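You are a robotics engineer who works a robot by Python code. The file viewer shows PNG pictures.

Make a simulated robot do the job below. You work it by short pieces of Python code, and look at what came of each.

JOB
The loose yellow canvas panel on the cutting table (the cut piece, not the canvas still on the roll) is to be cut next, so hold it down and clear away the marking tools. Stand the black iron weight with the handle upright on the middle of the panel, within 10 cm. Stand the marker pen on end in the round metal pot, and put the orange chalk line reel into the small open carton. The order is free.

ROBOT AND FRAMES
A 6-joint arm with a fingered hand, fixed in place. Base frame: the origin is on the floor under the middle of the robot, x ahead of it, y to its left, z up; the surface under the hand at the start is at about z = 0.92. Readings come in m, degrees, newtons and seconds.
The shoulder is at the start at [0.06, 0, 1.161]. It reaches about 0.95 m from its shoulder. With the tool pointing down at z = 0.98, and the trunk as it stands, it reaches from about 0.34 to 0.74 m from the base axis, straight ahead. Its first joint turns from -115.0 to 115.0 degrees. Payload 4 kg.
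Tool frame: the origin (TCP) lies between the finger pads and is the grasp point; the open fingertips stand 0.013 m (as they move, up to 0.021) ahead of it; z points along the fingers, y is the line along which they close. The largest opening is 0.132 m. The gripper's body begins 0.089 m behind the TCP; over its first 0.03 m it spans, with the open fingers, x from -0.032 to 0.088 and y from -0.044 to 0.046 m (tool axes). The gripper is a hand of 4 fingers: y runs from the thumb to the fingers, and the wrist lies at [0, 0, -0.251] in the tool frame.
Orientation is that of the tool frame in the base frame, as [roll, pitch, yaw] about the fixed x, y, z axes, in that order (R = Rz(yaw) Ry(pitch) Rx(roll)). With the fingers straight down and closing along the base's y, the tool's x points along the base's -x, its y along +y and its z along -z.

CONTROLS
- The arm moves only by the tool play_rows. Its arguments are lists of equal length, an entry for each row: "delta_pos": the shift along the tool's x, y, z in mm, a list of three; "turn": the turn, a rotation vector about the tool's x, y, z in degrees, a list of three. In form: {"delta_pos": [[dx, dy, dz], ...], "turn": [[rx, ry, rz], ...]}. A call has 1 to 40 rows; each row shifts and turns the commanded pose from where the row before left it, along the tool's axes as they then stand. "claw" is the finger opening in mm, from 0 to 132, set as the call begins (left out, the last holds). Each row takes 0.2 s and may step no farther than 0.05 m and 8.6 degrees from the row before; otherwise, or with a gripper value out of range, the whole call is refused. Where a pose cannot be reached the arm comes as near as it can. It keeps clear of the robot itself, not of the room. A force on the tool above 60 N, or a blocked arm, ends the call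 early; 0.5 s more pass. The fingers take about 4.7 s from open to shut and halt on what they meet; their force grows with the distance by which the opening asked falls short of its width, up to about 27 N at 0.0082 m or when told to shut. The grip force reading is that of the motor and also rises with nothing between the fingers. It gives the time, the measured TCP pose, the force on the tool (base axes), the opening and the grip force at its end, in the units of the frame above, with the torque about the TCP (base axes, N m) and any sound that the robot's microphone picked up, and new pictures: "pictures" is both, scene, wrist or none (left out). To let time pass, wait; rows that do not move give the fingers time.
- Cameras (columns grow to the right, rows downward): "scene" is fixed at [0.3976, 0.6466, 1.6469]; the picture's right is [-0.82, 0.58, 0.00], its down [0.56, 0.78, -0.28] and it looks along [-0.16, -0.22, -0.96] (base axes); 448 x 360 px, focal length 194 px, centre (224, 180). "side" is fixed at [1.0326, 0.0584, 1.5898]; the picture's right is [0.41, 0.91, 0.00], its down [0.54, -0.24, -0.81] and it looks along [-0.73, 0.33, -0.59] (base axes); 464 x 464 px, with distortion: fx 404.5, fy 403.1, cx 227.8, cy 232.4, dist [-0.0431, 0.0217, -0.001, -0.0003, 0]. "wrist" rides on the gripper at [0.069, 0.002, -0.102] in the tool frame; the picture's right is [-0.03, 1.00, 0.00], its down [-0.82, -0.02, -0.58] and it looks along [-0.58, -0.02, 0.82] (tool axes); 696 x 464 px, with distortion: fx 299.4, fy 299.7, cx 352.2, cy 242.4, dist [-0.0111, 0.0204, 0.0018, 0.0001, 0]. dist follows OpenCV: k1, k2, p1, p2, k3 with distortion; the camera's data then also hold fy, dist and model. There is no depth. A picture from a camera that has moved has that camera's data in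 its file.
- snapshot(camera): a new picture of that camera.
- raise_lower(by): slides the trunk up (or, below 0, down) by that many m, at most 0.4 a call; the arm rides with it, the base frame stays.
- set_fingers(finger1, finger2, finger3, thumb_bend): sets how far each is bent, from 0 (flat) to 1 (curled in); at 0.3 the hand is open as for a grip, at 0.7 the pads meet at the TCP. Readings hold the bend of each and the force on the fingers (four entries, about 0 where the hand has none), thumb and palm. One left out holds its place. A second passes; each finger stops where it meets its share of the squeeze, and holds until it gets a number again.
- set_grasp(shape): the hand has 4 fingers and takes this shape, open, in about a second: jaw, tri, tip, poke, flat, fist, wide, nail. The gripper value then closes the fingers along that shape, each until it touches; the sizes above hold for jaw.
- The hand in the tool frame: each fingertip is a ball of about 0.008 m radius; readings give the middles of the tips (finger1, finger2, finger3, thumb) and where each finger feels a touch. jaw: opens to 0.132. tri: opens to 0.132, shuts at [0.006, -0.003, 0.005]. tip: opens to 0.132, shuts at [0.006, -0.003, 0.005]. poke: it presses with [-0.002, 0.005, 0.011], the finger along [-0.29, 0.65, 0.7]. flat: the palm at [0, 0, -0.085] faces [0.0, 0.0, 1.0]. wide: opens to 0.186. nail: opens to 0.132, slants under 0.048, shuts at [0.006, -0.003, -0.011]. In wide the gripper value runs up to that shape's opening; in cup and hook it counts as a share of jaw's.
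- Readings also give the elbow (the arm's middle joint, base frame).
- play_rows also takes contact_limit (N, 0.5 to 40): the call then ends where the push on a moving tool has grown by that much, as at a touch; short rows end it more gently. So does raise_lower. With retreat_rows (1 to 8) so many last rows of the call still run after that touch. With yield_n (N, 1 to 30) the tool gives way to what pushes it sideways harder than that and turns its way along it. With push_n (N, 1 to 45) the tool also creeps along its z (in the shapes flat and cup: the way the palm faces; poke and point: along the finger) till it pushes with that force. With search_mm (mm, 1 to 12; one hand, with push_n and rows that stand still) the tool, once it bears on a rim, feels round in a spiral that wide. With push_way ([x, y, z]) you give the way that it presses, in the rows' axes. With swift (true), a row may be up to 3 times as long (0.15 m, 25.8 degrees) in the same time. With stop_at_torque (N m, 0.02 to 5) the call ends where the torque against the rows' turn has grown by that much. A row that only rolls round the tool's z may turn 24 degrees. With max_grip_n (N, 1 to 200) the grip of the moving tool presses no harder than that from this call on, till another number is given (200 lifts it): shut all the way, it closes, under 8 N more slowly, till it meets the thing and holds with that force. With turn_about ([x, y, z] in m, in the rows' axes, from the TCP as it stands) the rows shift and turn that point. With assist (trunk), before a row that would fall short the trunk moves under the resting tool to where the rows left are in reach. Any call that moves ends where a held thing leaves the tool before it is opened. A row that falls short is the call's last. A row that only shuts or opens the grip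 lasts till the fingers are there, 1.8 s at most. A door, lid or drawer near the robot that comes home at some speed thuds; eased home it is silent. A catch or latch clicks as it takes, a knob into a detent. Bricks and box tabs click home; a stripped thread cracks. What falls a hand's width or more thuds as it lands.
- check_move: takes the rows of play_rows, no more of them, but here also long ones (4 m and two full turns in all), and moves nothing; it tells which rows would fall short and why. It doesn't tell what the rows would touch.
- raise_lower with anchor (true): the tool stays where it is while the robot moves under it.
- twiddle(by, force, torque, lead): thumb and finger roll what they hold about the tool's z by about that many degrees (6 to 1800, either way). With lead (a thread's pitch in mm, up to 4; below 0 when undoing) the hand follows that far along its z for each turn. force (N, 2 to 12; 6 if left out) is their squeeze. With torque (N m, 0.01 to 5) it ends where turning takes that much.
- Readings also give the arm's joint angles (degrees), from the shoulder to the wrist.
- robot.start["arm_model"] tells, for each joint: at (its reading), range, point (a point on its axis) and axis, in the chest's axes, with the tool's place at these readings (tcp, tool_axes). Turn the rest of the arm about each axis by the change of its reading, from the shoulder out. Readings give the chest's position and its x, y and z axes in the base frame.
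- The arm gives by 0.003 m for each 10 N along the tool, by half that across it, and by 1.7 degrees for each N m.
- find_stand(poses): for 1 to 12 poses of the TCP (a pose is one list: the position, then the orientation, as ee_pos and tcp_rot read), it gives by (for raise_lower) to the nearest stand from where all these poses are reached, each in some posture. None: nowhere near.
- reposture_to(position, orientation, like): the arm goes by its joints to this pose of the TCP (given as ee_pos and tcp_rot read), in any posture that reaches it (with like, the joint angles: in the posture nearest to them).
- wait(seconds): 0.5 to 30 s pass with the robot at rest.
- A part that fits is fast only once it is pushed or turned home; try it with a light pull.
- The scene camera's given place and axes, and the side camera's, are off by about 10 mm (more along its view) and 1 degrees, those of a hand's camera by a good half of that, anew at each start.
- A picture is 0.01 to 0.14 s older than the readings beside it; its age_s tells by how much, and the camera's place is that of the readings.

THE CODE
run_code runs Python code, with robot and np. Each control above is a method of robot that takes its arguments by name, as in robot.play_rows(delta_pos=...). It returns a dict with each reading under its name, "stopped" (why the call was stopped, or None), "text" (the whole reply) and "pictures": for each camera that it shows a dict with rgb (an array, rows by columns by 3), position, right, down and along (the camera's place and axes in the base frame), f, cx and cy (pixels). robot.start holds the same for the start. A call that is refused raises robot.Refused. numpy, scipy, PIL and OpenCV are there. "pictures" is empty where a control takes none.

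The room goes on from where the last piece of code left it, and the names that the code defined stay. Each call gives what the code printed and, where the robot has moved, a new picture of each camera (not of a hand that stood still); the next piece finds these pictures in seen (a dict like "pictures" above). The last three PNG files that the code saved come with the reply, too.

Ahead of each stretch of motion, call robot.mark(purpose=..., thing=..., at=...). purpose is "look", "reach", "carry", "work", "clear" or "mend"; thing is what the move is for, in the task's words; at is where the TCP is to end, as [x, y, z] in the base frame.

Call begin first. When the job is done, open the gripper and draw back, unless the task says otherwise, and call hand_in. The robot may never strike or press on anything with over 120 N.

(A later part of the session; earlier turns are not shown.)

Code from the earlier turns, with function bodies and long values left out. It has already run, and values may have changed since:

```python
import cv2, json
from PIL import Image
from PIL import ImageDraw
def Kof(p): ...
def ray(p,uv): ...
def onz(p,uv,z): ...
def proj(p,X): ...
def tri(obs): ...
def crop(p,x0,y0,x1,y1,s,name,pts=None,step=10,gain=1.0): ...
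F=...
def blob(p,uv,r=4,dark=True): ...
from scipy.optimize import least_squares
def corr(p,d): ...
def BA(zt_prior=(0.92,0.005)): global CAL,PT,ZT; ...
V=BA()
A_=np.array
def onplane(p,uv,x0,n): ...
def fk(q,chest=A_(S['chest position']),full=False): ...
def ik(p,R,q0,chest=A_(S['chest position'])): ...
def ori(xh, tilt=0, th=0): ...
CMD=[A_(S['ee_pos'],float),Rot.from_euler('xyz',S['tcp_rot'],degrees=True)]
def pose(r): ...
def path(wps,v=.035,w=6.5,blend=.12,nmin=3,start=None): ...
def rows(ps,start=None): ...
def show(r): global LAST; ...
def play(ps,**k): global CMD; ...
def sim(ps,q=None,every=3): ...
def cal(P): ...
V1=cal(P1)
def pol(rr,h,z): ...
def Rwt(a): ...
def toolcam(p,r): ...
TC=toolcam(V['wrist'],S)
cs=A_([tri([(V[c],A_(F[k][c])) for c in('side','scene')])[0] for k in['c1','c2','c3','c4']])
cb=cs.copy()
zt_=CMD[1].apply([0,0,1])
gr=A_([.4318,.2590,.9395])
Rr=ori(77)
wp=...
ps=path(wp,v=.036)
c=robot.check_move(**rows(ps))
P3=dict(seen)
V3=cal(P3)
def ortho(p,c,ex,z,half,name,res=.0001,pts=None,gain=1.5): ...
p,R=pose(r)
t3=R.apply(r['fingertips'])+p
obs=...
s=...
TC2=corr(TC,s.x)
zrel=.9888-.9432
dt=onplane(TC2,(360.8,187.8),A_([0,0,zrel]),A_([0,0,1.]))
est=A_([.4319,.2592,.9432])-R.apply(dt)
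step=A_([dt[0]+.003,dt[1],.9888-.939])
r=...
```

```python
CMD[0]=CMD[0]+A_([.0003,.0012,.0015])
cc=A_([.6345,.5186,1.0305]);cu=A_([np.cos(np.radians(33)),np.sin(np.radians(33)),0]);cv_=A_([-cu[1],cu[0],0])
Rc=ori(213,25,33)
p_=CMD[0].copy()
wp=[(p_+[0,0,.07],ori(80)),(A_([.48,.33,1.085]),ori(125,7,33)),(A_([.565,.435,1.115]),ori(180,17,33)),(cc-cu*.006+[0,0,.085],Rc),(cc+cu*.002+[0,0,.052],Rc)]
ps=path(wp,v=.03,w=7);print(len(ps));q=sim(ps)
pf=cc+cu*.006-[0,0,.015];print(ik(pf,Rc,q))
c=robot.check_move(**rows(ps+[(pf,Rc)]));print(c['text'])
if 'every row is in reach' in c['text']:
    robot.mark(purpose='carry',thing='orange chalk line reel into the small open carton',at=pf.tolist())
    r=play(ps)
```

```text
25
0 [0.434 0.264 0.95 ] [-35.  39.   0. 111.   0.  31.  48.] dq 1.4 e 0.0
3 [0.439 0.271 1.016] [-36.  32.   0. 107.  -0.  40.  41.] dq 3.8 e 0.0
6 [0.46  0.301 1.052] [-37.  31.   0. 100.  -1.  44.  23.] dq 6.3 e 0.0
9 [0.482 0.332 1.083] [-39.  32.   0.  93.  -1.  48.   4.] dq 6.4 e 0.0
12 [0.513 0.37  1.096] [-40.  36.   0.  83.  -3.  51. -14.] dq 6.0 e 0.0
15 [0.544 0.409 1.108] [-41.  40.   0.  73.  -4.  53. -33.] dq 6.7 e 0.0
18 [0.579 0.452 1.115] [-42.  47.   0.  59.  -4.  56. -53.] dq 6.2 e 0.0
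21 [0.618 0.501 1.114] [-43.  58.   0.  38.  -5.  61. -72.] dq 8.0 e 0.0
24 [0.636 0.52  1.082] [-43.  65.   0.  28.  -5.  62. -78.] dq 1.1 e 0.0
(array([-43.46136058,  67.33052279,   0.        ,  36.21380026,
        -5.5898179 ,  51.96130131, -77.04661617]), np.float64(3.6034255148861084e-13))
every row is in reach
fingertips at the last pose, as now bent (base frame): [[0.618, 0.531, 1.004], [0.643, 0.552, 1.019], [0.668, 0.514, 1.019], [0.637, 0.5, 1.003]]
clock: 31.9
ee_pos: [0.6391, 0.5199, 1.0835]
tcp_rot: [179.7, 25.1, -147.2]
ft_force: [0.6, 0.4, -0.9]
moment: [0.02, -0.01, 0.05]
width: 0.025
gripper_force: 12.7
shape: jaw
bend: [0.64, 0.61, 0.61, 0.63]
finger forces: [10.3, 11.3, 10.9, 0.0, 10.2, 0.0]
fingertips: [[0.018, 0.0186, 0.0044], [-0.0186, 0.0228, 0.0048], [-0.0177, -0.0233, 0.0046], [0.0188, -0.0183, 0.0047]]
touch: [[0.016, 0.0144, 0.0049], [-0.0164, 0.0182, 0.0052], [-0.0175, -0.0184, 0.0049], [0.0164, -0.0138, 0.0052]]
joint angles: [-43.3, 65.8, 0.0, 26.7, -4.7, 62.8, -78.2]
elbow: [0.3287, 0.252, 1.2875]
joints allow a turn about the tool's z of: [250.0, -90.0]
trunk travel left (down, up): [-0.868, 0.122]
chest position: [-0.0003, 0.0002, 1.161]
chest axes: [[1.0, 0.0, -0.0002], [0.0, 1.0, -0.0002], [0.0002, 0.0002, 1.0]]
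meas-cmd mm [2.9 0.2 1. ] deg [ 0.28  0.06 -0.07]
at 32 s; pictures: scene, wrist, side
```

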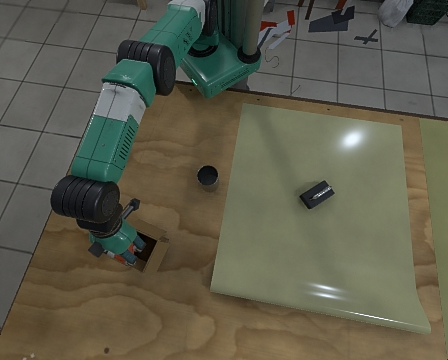

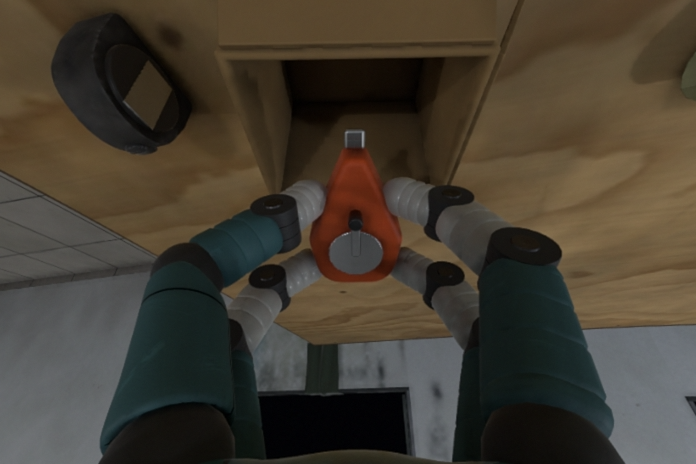

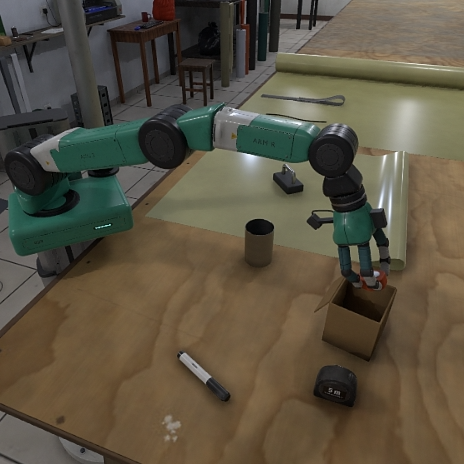

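```python
def wcam(pic,p,R):
    q=dict(TC2);q['rgb']=pic['rgb'];q['position']=p+R.apply(TC2['position'])
    for k in('right','down','along'):q[k]=R.apply(TC2[k])
    return q
def best(r,pic=None):
    p,R=pose(r);ps_=[p,fk(r['joint angles'],A_(r['chest position']))[0]]
    if pic is not None: ps_.append(A_(pic['position'])-R.apply([.069,.002,-.102]))
    print(np.round(ps_,4));return np.mean(ps_,0),R
P4=dict(seen);V4=cal(P4);r4=r
p,R=best(r,P4['wrist']);W4=wcam(P4['wrist'],p,R);t4=R.apply(r['fingertips'])+p
ortho(W4,cc,33,1.0305,.065,'a.png',pts=np.r_[t4,cs],gain=2.2,res=.00012)
crop(W4,200,20,520,290,4,'b.png',pts=np.r_[t4,cs,cb],gain=2.2,step=20)
crop(V4['side'],305,235,410,330,10,'c.png',pts=np.r_[t4,cs],gain=1.8)
```

```text
[[0.6391 0.5199 1.0835]
 [0.6379 0.52   1.0834]
 [0.6388 0.5194 1.0828]]
at 32 s; pictures: a.png, b.png, c.png
```

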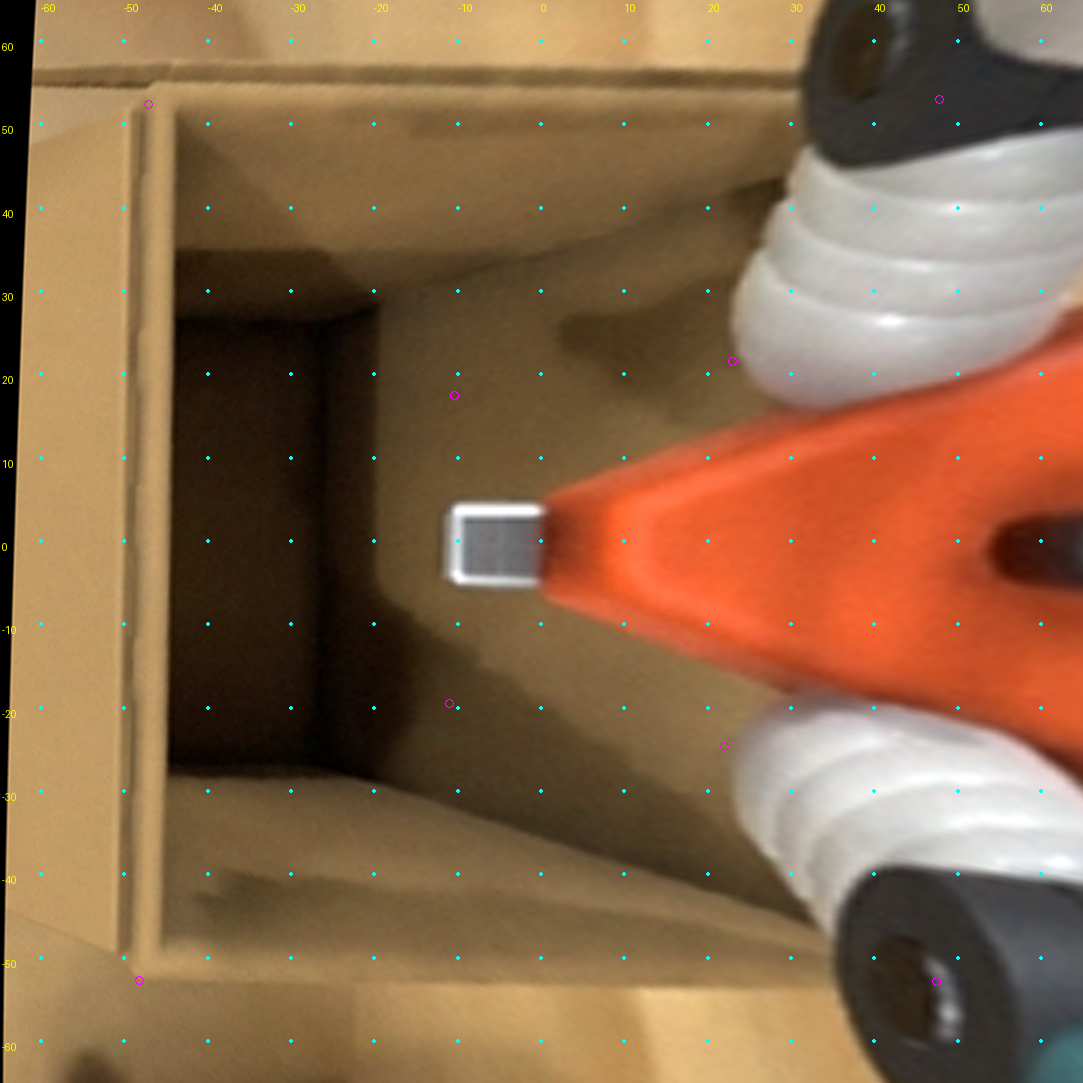

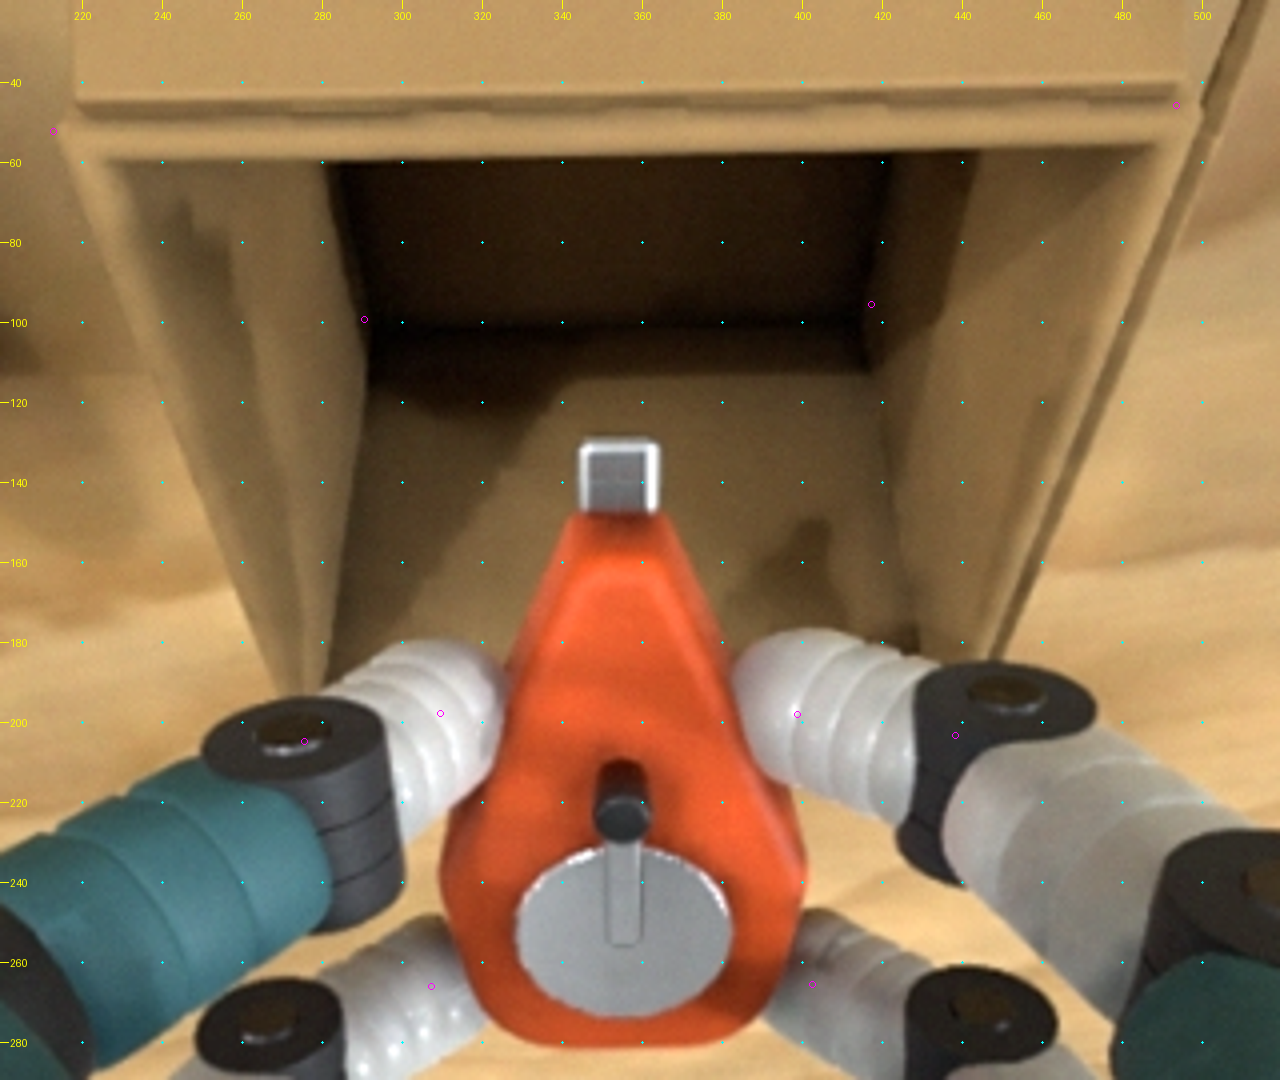

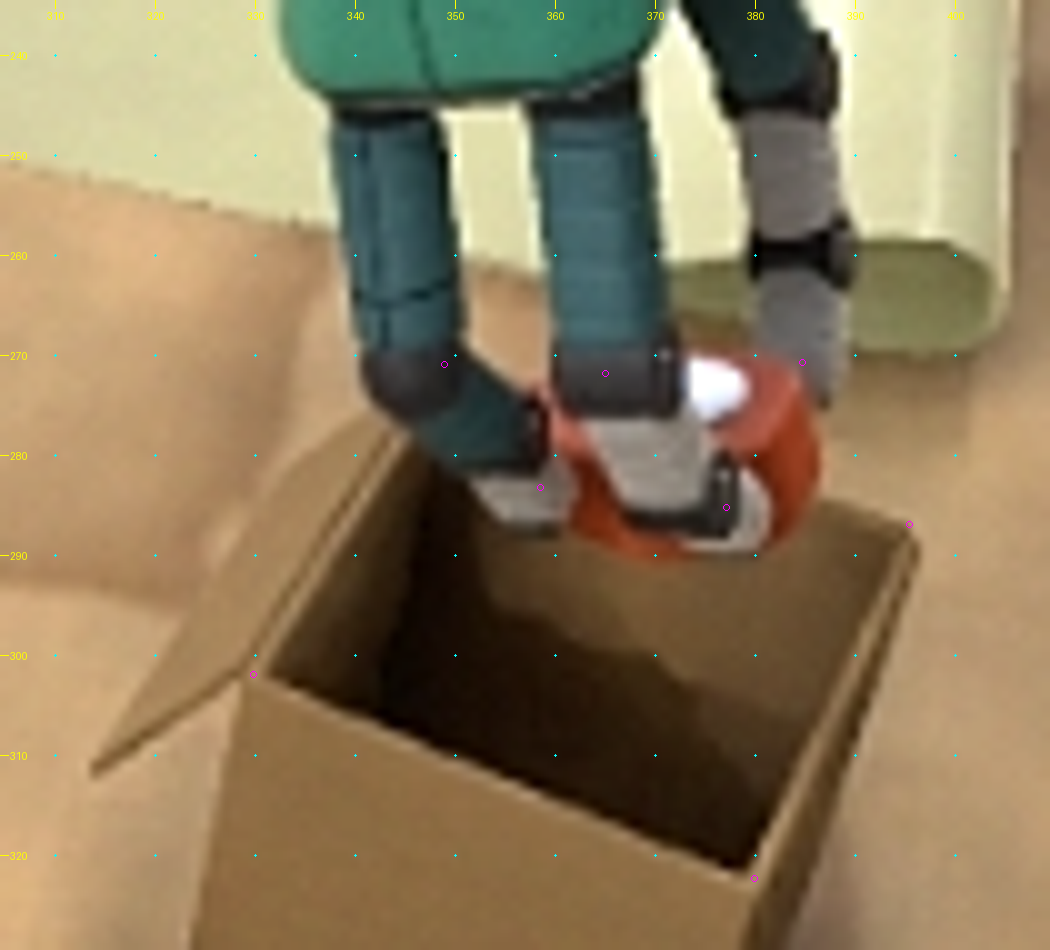

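```python
CMD[0]=p.copy()
Rc=ori(212.6,25,32.6)
pf=cc+cu*.0055+cv_*.001-[0,0,.013]
r=play(path([(pf+[0,0,.025],Rc),(pf,Rc)],v=.008),contact_limit=3)
print(((pose(r)[0]-cc)@cu,(pose(r)[0]-cc)@cv_))
```

```text
clock: 35.1
ee_pos: [0.6353, 0.5233, 1.0173]
tcp_rot: [179.8, 25.0, -147.3]
ft_force: [-0.2, -0.9, -0.7]
moment: [0.01, 0.01, 0.0]
width: 0.0249
gripper_force: 11.8
shape: jaw
bend: [0.64, 0.61, 0.61, 0.63]
finger forces: [11.5, 11.6, 11.8, 0.0, 12.0, 0.0]
fingertips: [[0.0181, 0.0188, 0.0054], [-0.0186, 0.0228, 0.0048], [-0.0177, -0.0233, 0.0046], [0.0181, -0.0198, 0.0053]]
touch: [[0.0158, 0.0135, 0.005], [-0.0171, 0.018, 0.0056], [-0.017, -0.0178, 0.0055], [0.0161, -0.0137, 0.0047]]
joint angles: [-43.6, 66.7, 0.0, 37.2, -5.5, 51.5, -76.6]
elbow: [0.3292, 0.2576, 1.2814]
joints allow a turn about the tool's z of: [240.0, -90.0]
trunk travel left (down, up): [-0.868, 0.122]
chest position: [-0.0003, 0.0001, 1.161]
chest axes: [[1.0, 0.0, -0.0001], [0.0, 1.0, -0.0001], [0.0001, 0.0001, 1.0]]
meas-cmd mm [-3.3  0.9 -0.2] deg [0.15 0.1  0.18]
(np.float64(0.003230739918927006), np.float64(0.00350604044133149))
at 35 s; pictures: scene, wrist, side
```

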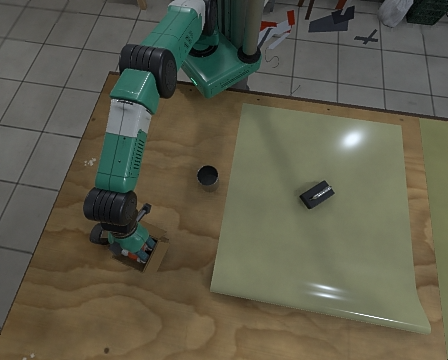

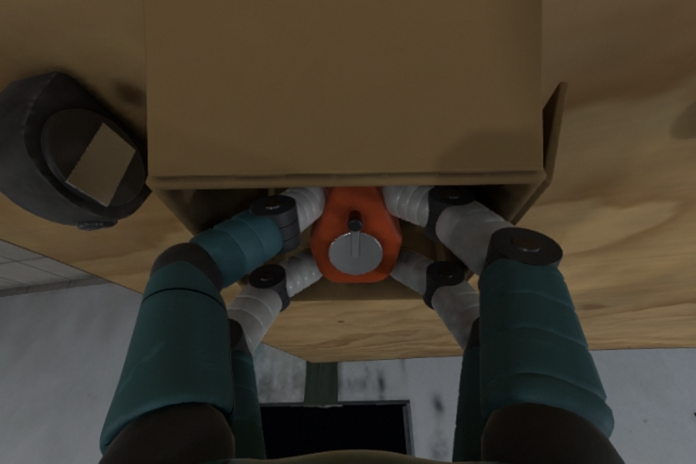

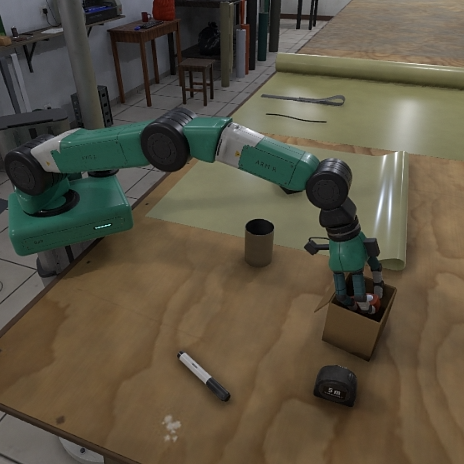

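```python
P5=dict(seen);V5=cal(P5)
p,R=best(r,P5['wrist']);W5=wcam(P5['wrist'],p,R);t5=R.apply(r['fingertips'])+p
print((p-cc)@cu,(p-cc)@cv_)
inner=A_([cc+cu*a+cv_*(b+.001) for a in(-.0447,-.02,0,.02,.0455) for b in(-.0504,.0504)])
crop(W5,130,150,580,330,3,'a.png',pts=inner,gain=2.5,step=20)
crop(V5['side'],305,255,410,368,10,'b.png',pts=np.r_[cs,cb],gain=1.8)
crop(V5['scene'],100,210,175,280,14,'c.png',pts=np.r_[cs],gain=2.0)
```

```text
[[0.6353 0.5233 1.0173]
 [0.636  0.5229 1.0174]
 [0.6359 0.523  1.0167]]
0.003460089807945472 0.0030836234499126113
at 35 s; pictures: a.png, b.png, c.png
```

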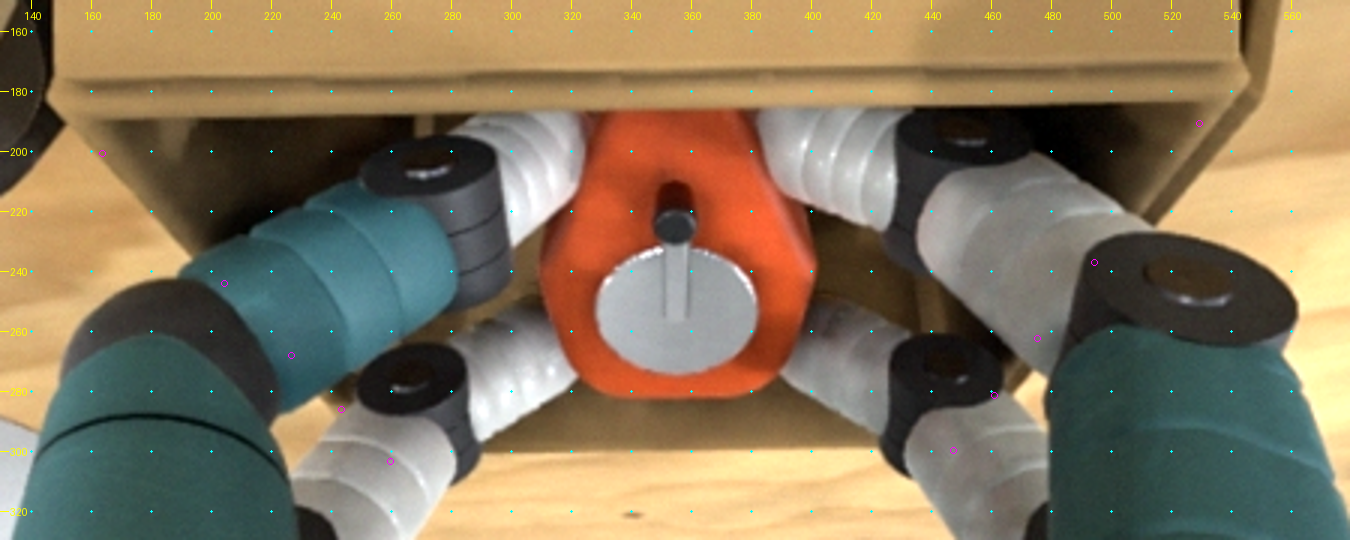

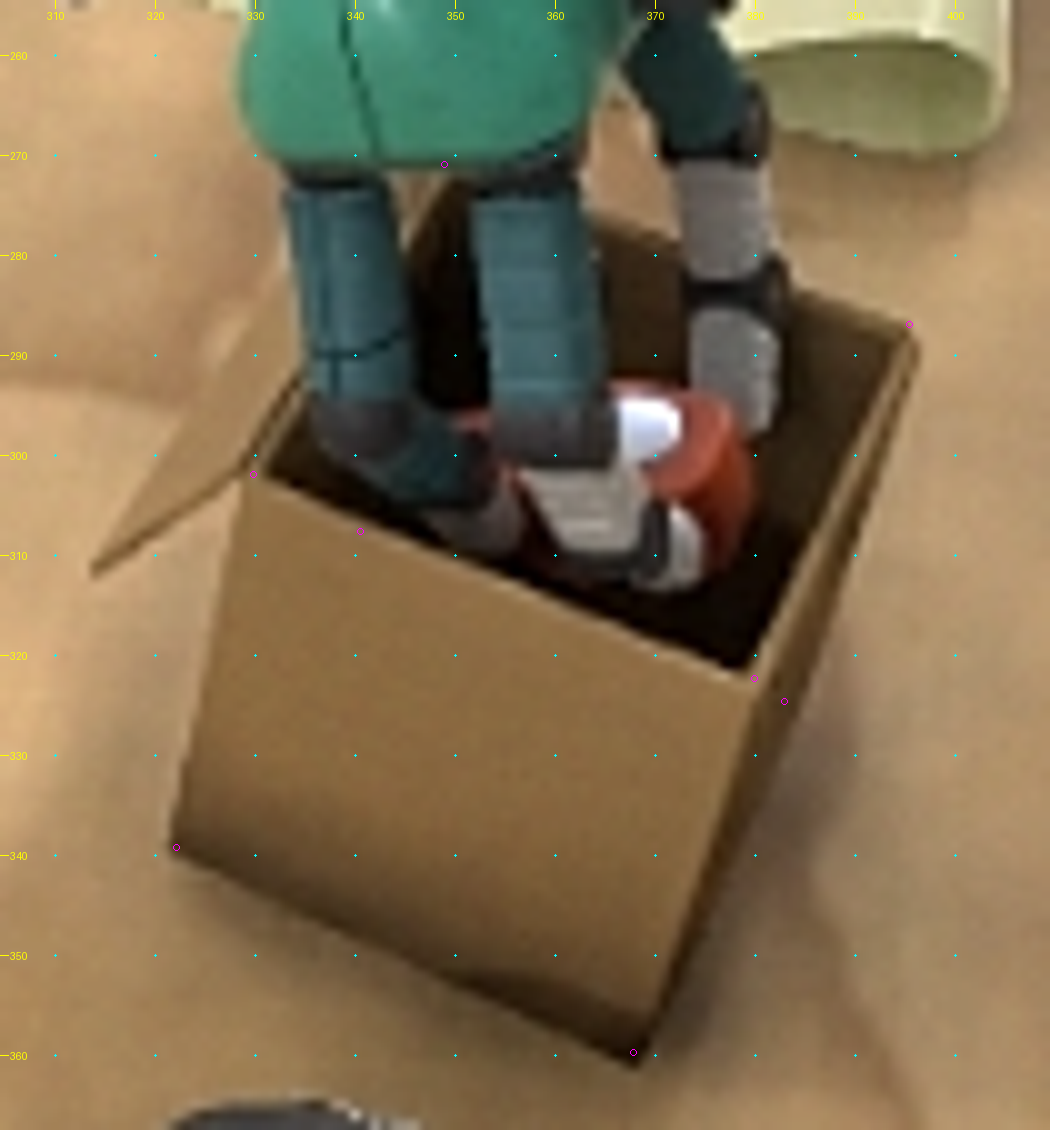

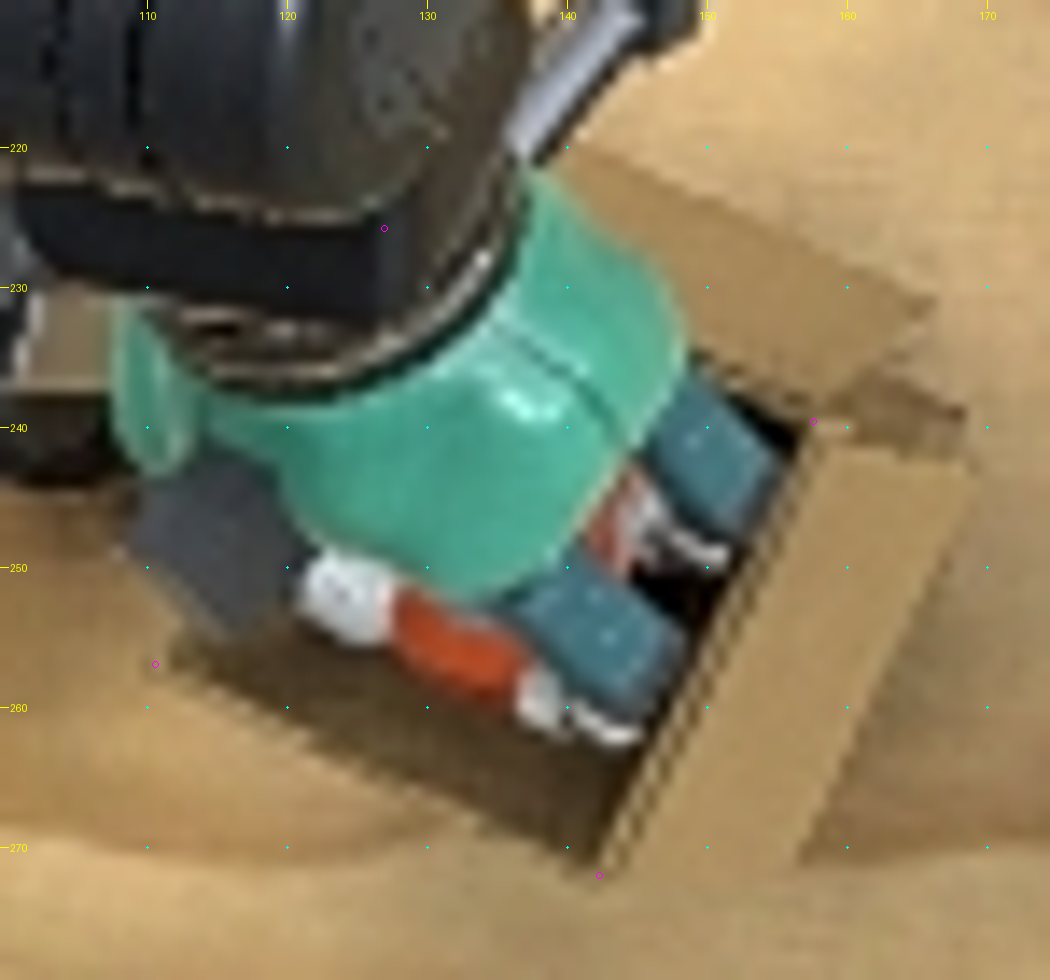

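```python
CMD[0]=p.copy()
robot.mark(purpose='clear',thing='orange chalk line reel',at=p.tolist())
r=robot.set_fingers(finger1=.625,finger2=.59,finger3=.575,thumb_bend=.60);show(r)
```

```text
clock: 36.3
ee_pos: [0.6368, 0.5244, 1.0177]
tcp_rot: [179.7, 25.1, -147.3]
ft_force: [0.4, -0.1, -0.2]
mean force: [-0.04, -0.24, -0.28]
moment: [-0.01, -0.01, -0.05]
width: 0.0293
gripper_force: 0.0
shape: fingers
bend: [0.63, 0.59, 0.58, 0.6]
finger forces: [0.0, 0.0, 0.0, 0.0, 0.0, 0.0]
fingertips: [[0.0178, 0.0197, 0.0039], [-0.0182, 0.0267, 0.0053], [-0.0185, -0.0292, 0.0054], [0.0177, -0.024, 0.005]]
joint angles: [-43.6, 66.6, 0.0, 37.2, -5.5, 51.5, -76.6]
elbow: [0.3324, 0.2555, 1.2832]
trunk travel left (down, up): [-0.868, 0.122]
chest position: [-0.0005, -0.0, 1.1611]
chest axes: [[1.0, 0.0, 0.0], [0.0, 1.0, 0.0], [0.0, 0.0, 1.0]]
meas-cmd mm [1.1 1.3 0.6] deg [0.28 0.06 0.23]
at 36 s; pictures: scene, wrist, side
```

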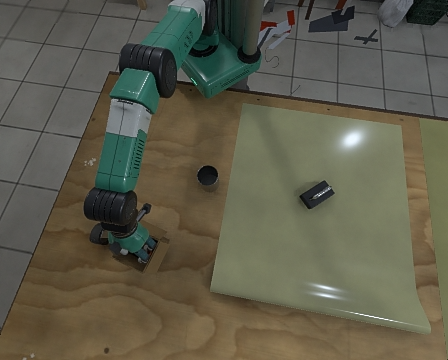

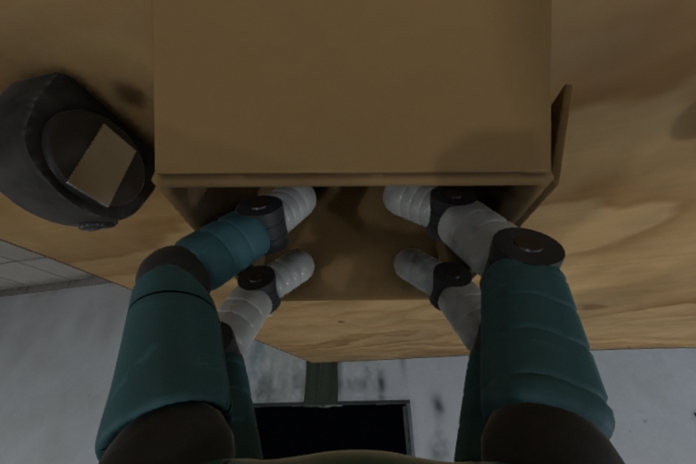

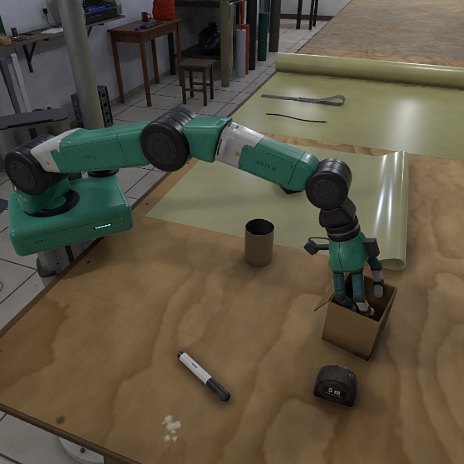

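```python
mA=PT['mA'].copy();mB=PT['mB'].copy();md=mB-mA;md[2]=0;ML=np.linalg.norm(md);md/=ML;mh=np.degrees(np.arctan2(md[1],md[0]));print(ML,mh)
gm=mA+md*.030;gm[2]=.9345;Rm=ori(180+mh)
p_=CMD[0].copy()
wp=[(p_-cu*.022+[0,0,.075],Rc),(A_([.585,.39,1.09]),ori(207,13,33)),(gm+[0,.02,.10],Rm),(gm+[0,0,.045],Rm)]
ps=path(wp,v=.032);print(len(ps));q=sim(ps,every=2)
c=robot.check_move(**rows(ps));print(c['text'])
if 'every row is in reach' in c['text']:
    robot.mark(purpose='reach',thing='marker pen',at=gm.tolist())
    r=play(ps)
```

```text
0.1351057583550298 18.975193505776765
17
0 [0.633 0.521 1.027] [-44.  66.   0.  38.  -6.  52. -76.] dq 1.0 e 0.0
2 [0.621 0.511 1.073] [-44.  59.   0.  42.  -6.  54. -76.] dq 3.5 e 0.0
4 [0.606 0.467 1.091] [-42.  52.   0.  53.  -4.  54. -77.] dq 5.9 e 0.0
6 [0.59  0.408 1.09 ] [-38.  47.   0.  63.  -2.  55. -79.] dq 4.8 e 0.0
8 [0.581 0.349 1.078] [-34.  43.   0.  72.  -0.  55. -81.] dq 4.2 e 0.0
10 [0.576 0.29  1.061] [-29.  41.   0.  78.   0.  54. -84.] dq 3.3 e 0.0
12 [0.57  0.231 1.043] [-24.  41.   0.  84.   0.  53. -86.] dq 2.5 e 0.0
14 [0.567 0.19  1.008] [-20.  42.   0.  88.   0.  49. -89.] dq 3.0 e 0.0
16 [0.567 0.178 0.98 ] [-19.  44.   0.  91.   0.  45. -90.] dq 1.4 e 0.0
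every row is in reach
fingertips at the last pose, as now bent (base frame): [[0.544, 0.192, 0.974], [0.576, 0.209, 0.974], [0.594, 0.157, 0.974], [0.558, 0.15, 0.974]]
clock: 40.2
ee_pos: [0.5675, 0.1796, 0.9775]
tcp_rot: [180.0, 0.3, -161.0]
ft_force: [-0.8, 0.9, 0.0]
moment: [0.0, 0.02, 0.0]
width: 0.0302
gripper_force: 0.1
shape: fingers
bend: [0.62, 0.59, 0.57, 0.6]
finger forces: [0.0, 0.0, 0.1, 0.0, 0.0, 0.0]
fingertips: [[0.0182, 0.0205, 0.0063], [-0.0182, 0.0267, 0.0053], [-0.0185, -0.0292, 0.0054], [0.0177, -0.024, 0.005]]
joint angles: [-19.5, 44.1, 0.0, 91.0, 0.1, 44.5, -89.5]
elbow: [0.3419, 0.1019, 1.4156]
joints allow a turn about the tool's z of: [260.0, -80.0]
trunk travel left (down, up): [-0.868, 0.122]
chest position: [-0.0005, -0.0, 1.1611]
chest axes: [[1.0, 0.0, 0.0], [0.0, 1.0, 0.0], [0.0, 0.0, 1.0]]
meas-cmd mm [ 0.6  1.4 -2. ] deg [ 0.1  -0.28  0.02]
at 40 s; pictures: scene, wrist, side
```

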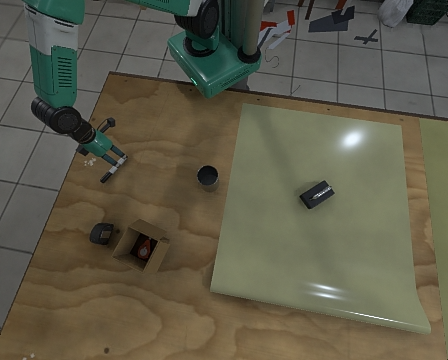

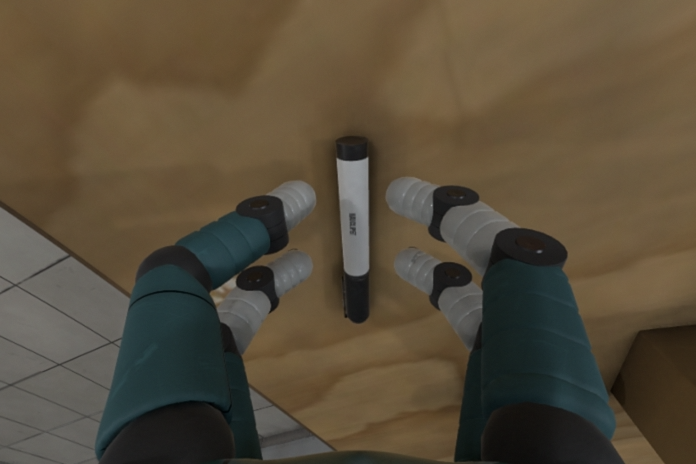

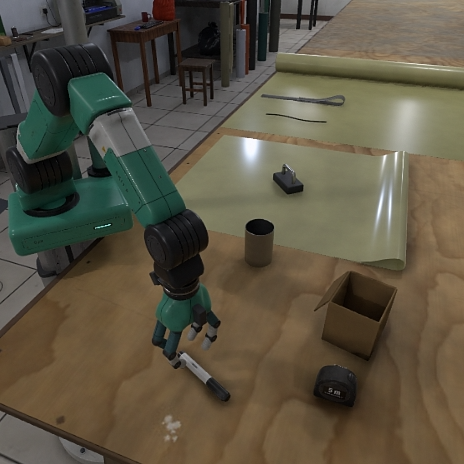

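```python
P6=dict(seen);V6=cal(P6);r6=r
p,R=best(r,P6['wrist']);W6=wcam(P6['wrist'],p,R);t6=R.apply(r['fingertips'])+p
ortho(W6,mA+md*.06,mh,.929,.085,'a.png',pts=np.r_[t6,[p]],gain=1.8,res=.00015)
crop(V6['scene'],100,210,175,280,12,'c.png',pts=np.r_[cs],gain=2.0)
potc=PT['pot'].copy()
q=A_(r['joint angles'])
for th,tl in [(100,75),(110,75),(120,75),(120,80),(130,80),(130,90),(120,90)]:
    qq,e=ik(potc+[0,0,.035],ori(th,tl,th),[-32,50,0,110,85,75,-70]);print(th,tl,qq.round(0),e.round(1),fk(qq,full=True)[2][5].round(3))
for th,tl in [(19,75),(0,75),(-10,75),(0,85)]:
    qq,e=ik(potc+[0,0,.035],ori(th,tl,th),[-85,50,0,110,-90,75,-110]);print(th,tl,qq.round(0),e.round(1),fk(qq,full=True)[2][5].round(3))
```

```text
[[0.5675 0.1796 0.9775]
 [0.5665 0.1799 0.9775]
 [0.5673 0.1786 0.9771]]
100 75 [-34.  45.   0. 128. 112.  72. -83.] 0.0 [0.373 0.212 1.119]
110 75 [-32.  47.   0. 119.  98.  73. -76.] 0.0 [0.414 0.223 1.119]
120 75 [-32.  49.   0. 110.  86.  75. -69.] 0.0 [0.453 0.241 1.119]
120 80 [-31.  52.   0. 110.  88.  80. -72.] 0.0 [0.455 0.237 1.097]
130 80 [-31.  55.   0. 100.  78.  85. -65.] 0.0 [0.49  0.261 1.097]
130 90 [-31.  61.   0.  98.  82.  93. -69.] 0.0 [0.493 0.259 1.054]
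120 90 [-31.  58.   0. 108.  91.  90. -76.] 0.0 [0.457 0.233 1.054]
19 75 [ -84.   45.    0.  128. -113.   72.  -97.] 0.0 [0.102 0.372 1.119]
0 75 [ -87.   49.    0.  112.  -88.   75. -110.] 0.0 [0.088 0.451 1.119]
-10 75 [ -86.   52.    0.  102.  -78.   79. -116.] 0.0 [0.092 0.493 1.119]
0 85 [ -87.   55.    0.  111.  -91.   85. -105.] 0.0 [0.081 0.451 1.076]
at 40 s; pictures: a.png, c.png
```

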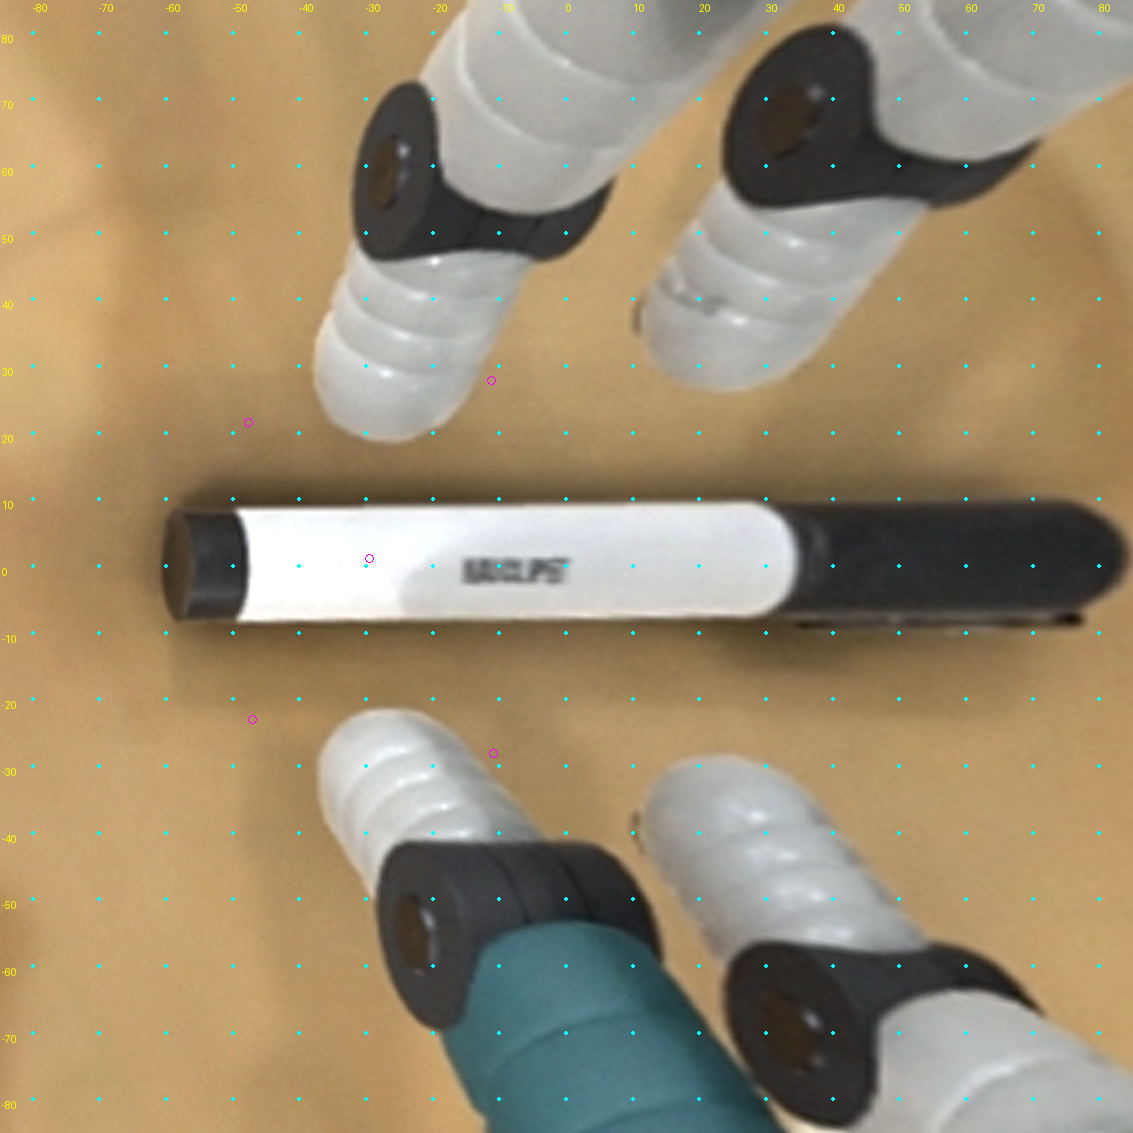

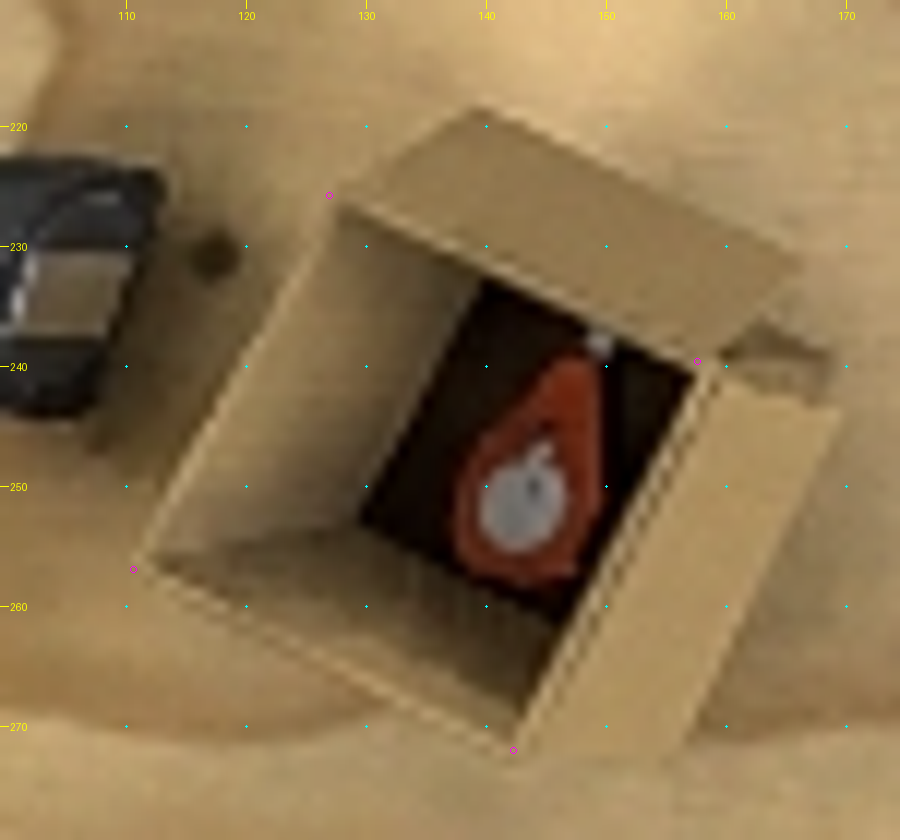

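```python
CMD[0]=p.copy()
mn=A_([-md[1],md[0],0])
gm=mA+md*.030+mn*.0004;gm[2]=.9338;Rm=ori(180+mh+.3)
r=play(path([(gm,Rm)],v=.008),claw=32,contact_limit=3)
best(r)
```

```text
clock: 42.5
ee_pos: [0.5644, 0.1764, 0.935]
tcp_rot: [-180.0, 0.4, -160.9]
ft_force: [0.0, 0.5, 0.8]
moment: [-0.02, -0.01, 0.0]
width: 0.0305
gripper_force: 0.0
shape: jaw
bend: [0.6, 0.61, 0.6, 0.61]
finger forces: [0.1, 0.0, 0.0, 0.0, 0.0, 0.0]
fingertips: [[0.0182, 0.0236, 0.0062], [-0.0178, 0.024, 0.0049], [-0.0184, -0.0244, 0.005], [0.0177, -0.024, 0.005]]
joint angles: [-19.3, 47.9, 0.0, 92.5, 0.0, 39.2, -89.7]
elbow: [0.3599, 0.1024, 1.3939]
joints allow a turn about the tool's z of: [260.0, -80.0]
trunk travel left (down, up): [-0.868, 0.122]
chest position: [-0.0006, -0.0, 1.1611]
chest axes: [[1.0, 0.0, 0.0001], [0.0, 1.0, 0.0], [-0.0001, 0.0, 1.0]]
meas-cmd mm [-2.4 -2.2  1.2] deg [ 0.13 -0.38 -0.18]
[[0.5644 0.1764 0.935 ]
 [0.5652 0.1772 0.936 ]]
at 43 s; pictures: scene, wrist, side
```

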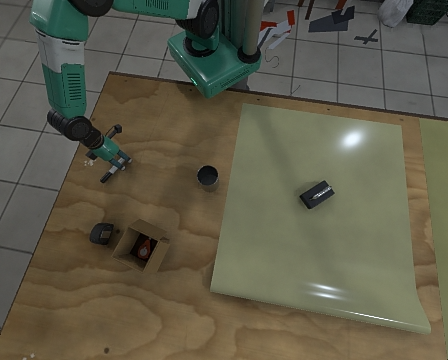

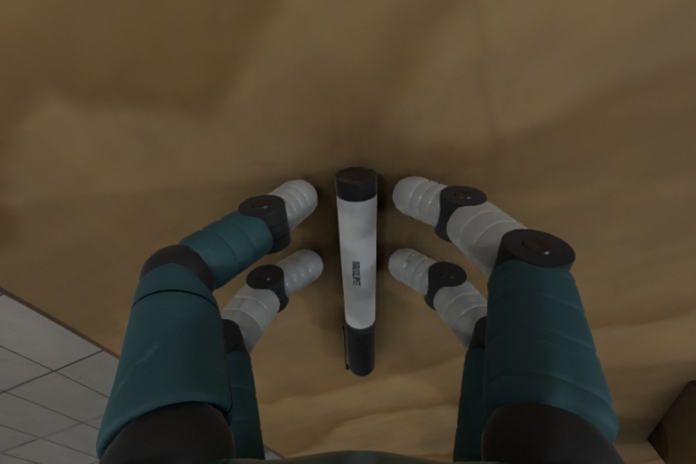

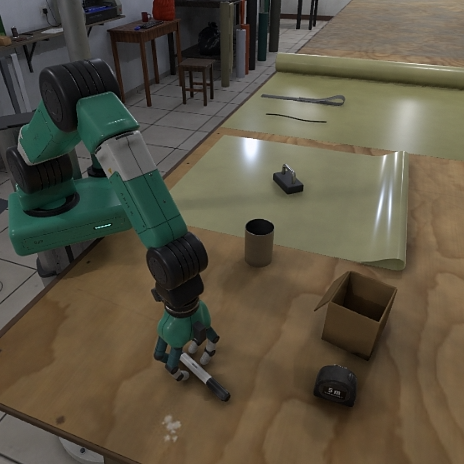

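```python
p,R=best(r,seen['wrist']);CMD=[p.copy(),R]
g2=gm.copy();g2[2]=.9337
ps=path([(g2,Rm)],nmin=3)
r=play(ps+[ps[-1]]*4,claw=0,max_grip_n=8)
```

```text
[[0.5644 0.1764 0.935 ]
 [0.5652 0.1772 0.936 ]
 [0.5655 0.1775 0.9362]]
clock: 44.1
ee_pos: [0.568, 0.1775, 0.9352]
tcp_rot: [-180.0, -0.5, -160.5]
ft_force: [0.4, -0.7, 1.8]
mean force: [0.07, -0.5, 2.5]
moment: [-0.06, 0.02, 0.0]
width: 0.0111
gripper_force: 7.8
shape: jaw
bend: [0.66, 0.66, 0.67, 0.67]
finger forces: [8.0, 7.0, 7.3, 0.0, 10.3, 0.0]
fingertips: [[0.0179, 0.0148, 0.005], [-0.0175, 0.014, 0.0052], [-0.0182, -0.0141, 0.0049], [0.0186, -0.0126, 0.0061]]
touch: [[0.0181, 0.0098, 0.0047], [-0.0184, 0.009, 0.0045], [-0.0188, -0.0081, 0.0062], [0.0179, -0.01, 0.0082]]
joint angles: [-19.3, 48.8, 0.0, 90.8, 0.1, 40.8, -90.3]
elbow: [0.3593, 0.105, 1.3881]
joints allow a turn about the tool's z of: [260.0, -80.0]
trunk travel left (down, up): [-0.868, 0.122]
chest position: [-0.0006, -0.0001, 1.1611]
chest axes: [[1.0, 0.0, 0.0001], [0.0, 1.0, 0.0001], [-0.0001, -0.0001, 1.0]]
meas-cmd mm [ 1.2 -1.1  1.5] deg [-0.17  0.47  0.22]
at 44 s; pictures: scene, wrist, side
```

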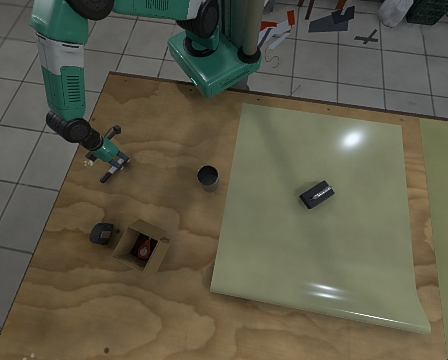

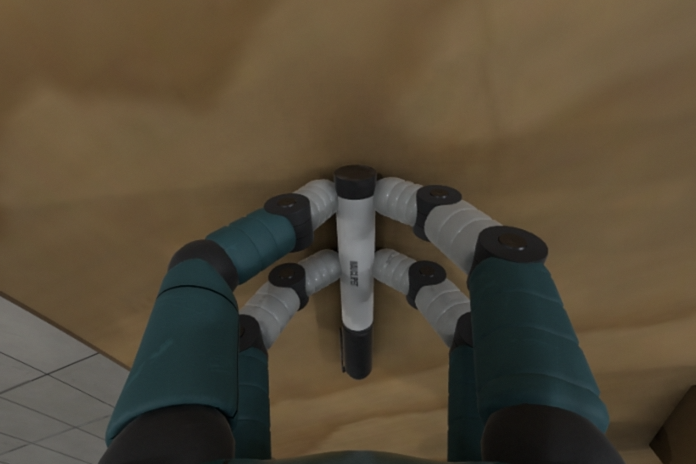

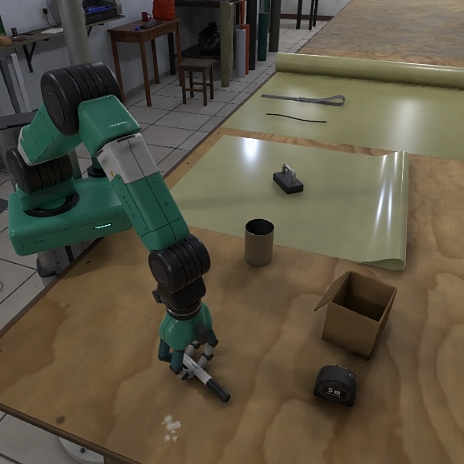

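```python
p,R=best(r,seen['wrist']);CMD=[p-[0,0,.0007],R]
TH=120;hh=A_([np.cos(np.radians(TH)),np.sin(np.radians(TH)),0]);hn=A_([-hh[1],hh[0],0]);Rp=ori(TH,80,TH)
pfin=potc+hh*.013;pfin[2]=1.049
pab=pfin+[0,0,.10]
qa,_=ik(p+[0,0,.07],R,r['joint angles']);qb,_=ik(pab+[0,0,.025],Rp,[-31,50,0,110,85,80,-72])
wp=[fk(qa+(qb-qa)*t) for t in np.linspace(0,1,9)]+[(pab,Rp)]
ps=path(wp,v=.026,w=6);print(len(ps));q=sim(ps,every=2)
for i,(pp,RR) in enumerate(ps):
    e=pp+RR.apply([-.105,0,.005])
    if i%2==0 or i>len(ps)-4:print(i,'cap end',e.round(3),'dpot',np.linalg.norm((e-potc)[:2]).round(3),'dcart',np.linalg.norm((e-cc)[:2]).round(3))
c=robot.check_move(**rows(ps+[(pfin,Rp)]));print(c['text'])
```

```text
[[0.568  0.1775 0.9352]
 [0.568  0.1783 0.9341]
 [0.5692 0.1774 0.9326]]
24
0 [0.568 0.178 0.942] [-19.  48.   0.  91.   0.  42. -90.] dq 1.1 e 0.0
2 [0.567 0.179 0.983] [-19.  44.   0.  89.   0.  47. -90.] dq 3.1 e 0.0
4 [0.543 0.198 1.003] [-20.  42.   0.  90.   6.  52. -88.] dq 3.7 e 0.0
6 [0.503 0.231 1.005] [-22.  42.   0.  92.  15.  55. -84.] dq 4.5 e 0.0
8 [0.465 0.265 1.013] [-23.  41.   0.  94.  24.  58. -81.] dq 4.6 e 0.0
10 [0.429 0.299 1.026] [-24.  40.   0.  96.  33.  62. -77.] dq 4.7 e 0.0
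12 [0.398 0.334 1.045] [-26.  40.   0.  99.  42.  65. -73.] dq 4.7 e 0.0
14 [0.371 0.367 1.068] [-27.  39.   0. 101.  52.  68. -70.] dq 4.8 e 0.0
16 [0.35  0.398 1.095] [-29.  39.   0. 103.  62.  72. -66.] dq 4.8 e 0.0
18 [0.336 0.426 1.125] [-30.  38.   0. 106.  71.  75. -62.] dq 4.9 e 0.0
20 [0.327 0.45  1.156] [-32.  38.   0. 108.  81.  79. -58.] dq 4.9 e 0.0
22 [0.325 0.462 1.155] [-32.  39.   0. 110.  87.  80. -59.] dq 1.5 e 0.0
23 [0.325 0.462 1.149] [-33.  40.   0. 110.  87.  80. -60.] dq 0.8 e 0.0
0 cap end [0.667 0.213 0.936] dpot 0.412 dcart 0.308
2 cap end [0.666 0.213 0.977] dpot 0.411 dcart 0.307
4 cap end [0.643 0.225 0.991] dpot 0.386 dcart 0.294
6 cap end [0.604 0.245 0.982] dpot 0.342 dcart 0.275
8 cap end [0.563 0.268 0.976] dpot 0.296 dcart 0.261
10 cap end [0.521 0.293 0.975] dpot 0.247 dcart 0.253
12 cap end [0.479 0.32  0.98 ] dpot 0.198 dcart 0.252
14 cap end [0.44  0.348 0.99 ] dpot 0.149 dcart 0.259
16 cap end [0.403 0.378 1.007] dpot 0.103 dcart 0.271
18 cap end [0.371 0.407 1.028] dpot 0.059 dcart 0.286
20 cap end [0.344 0.436 1.053] dpot 0.02 dcart 0.302
21 cap end [0.335 0.446 1.058] dpot 0.006 dcart 0.308
22 cap end [0.332 0.45  1.051] dpot 0.002 dcart 0.31
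23 cap end [0.331 0.451 1.045] dpot 0.0 dcart 0.311
every row is in reach
fingertips at the last pose, as now bent (base frame): [[0.334, 0.478, 1.066], [0.337, 0.472, 1.03], [0.313, 0.458, 1.03], [0.31, 0.465, 1.066]]
at 44 s; pictures: scene, wrist, side
```

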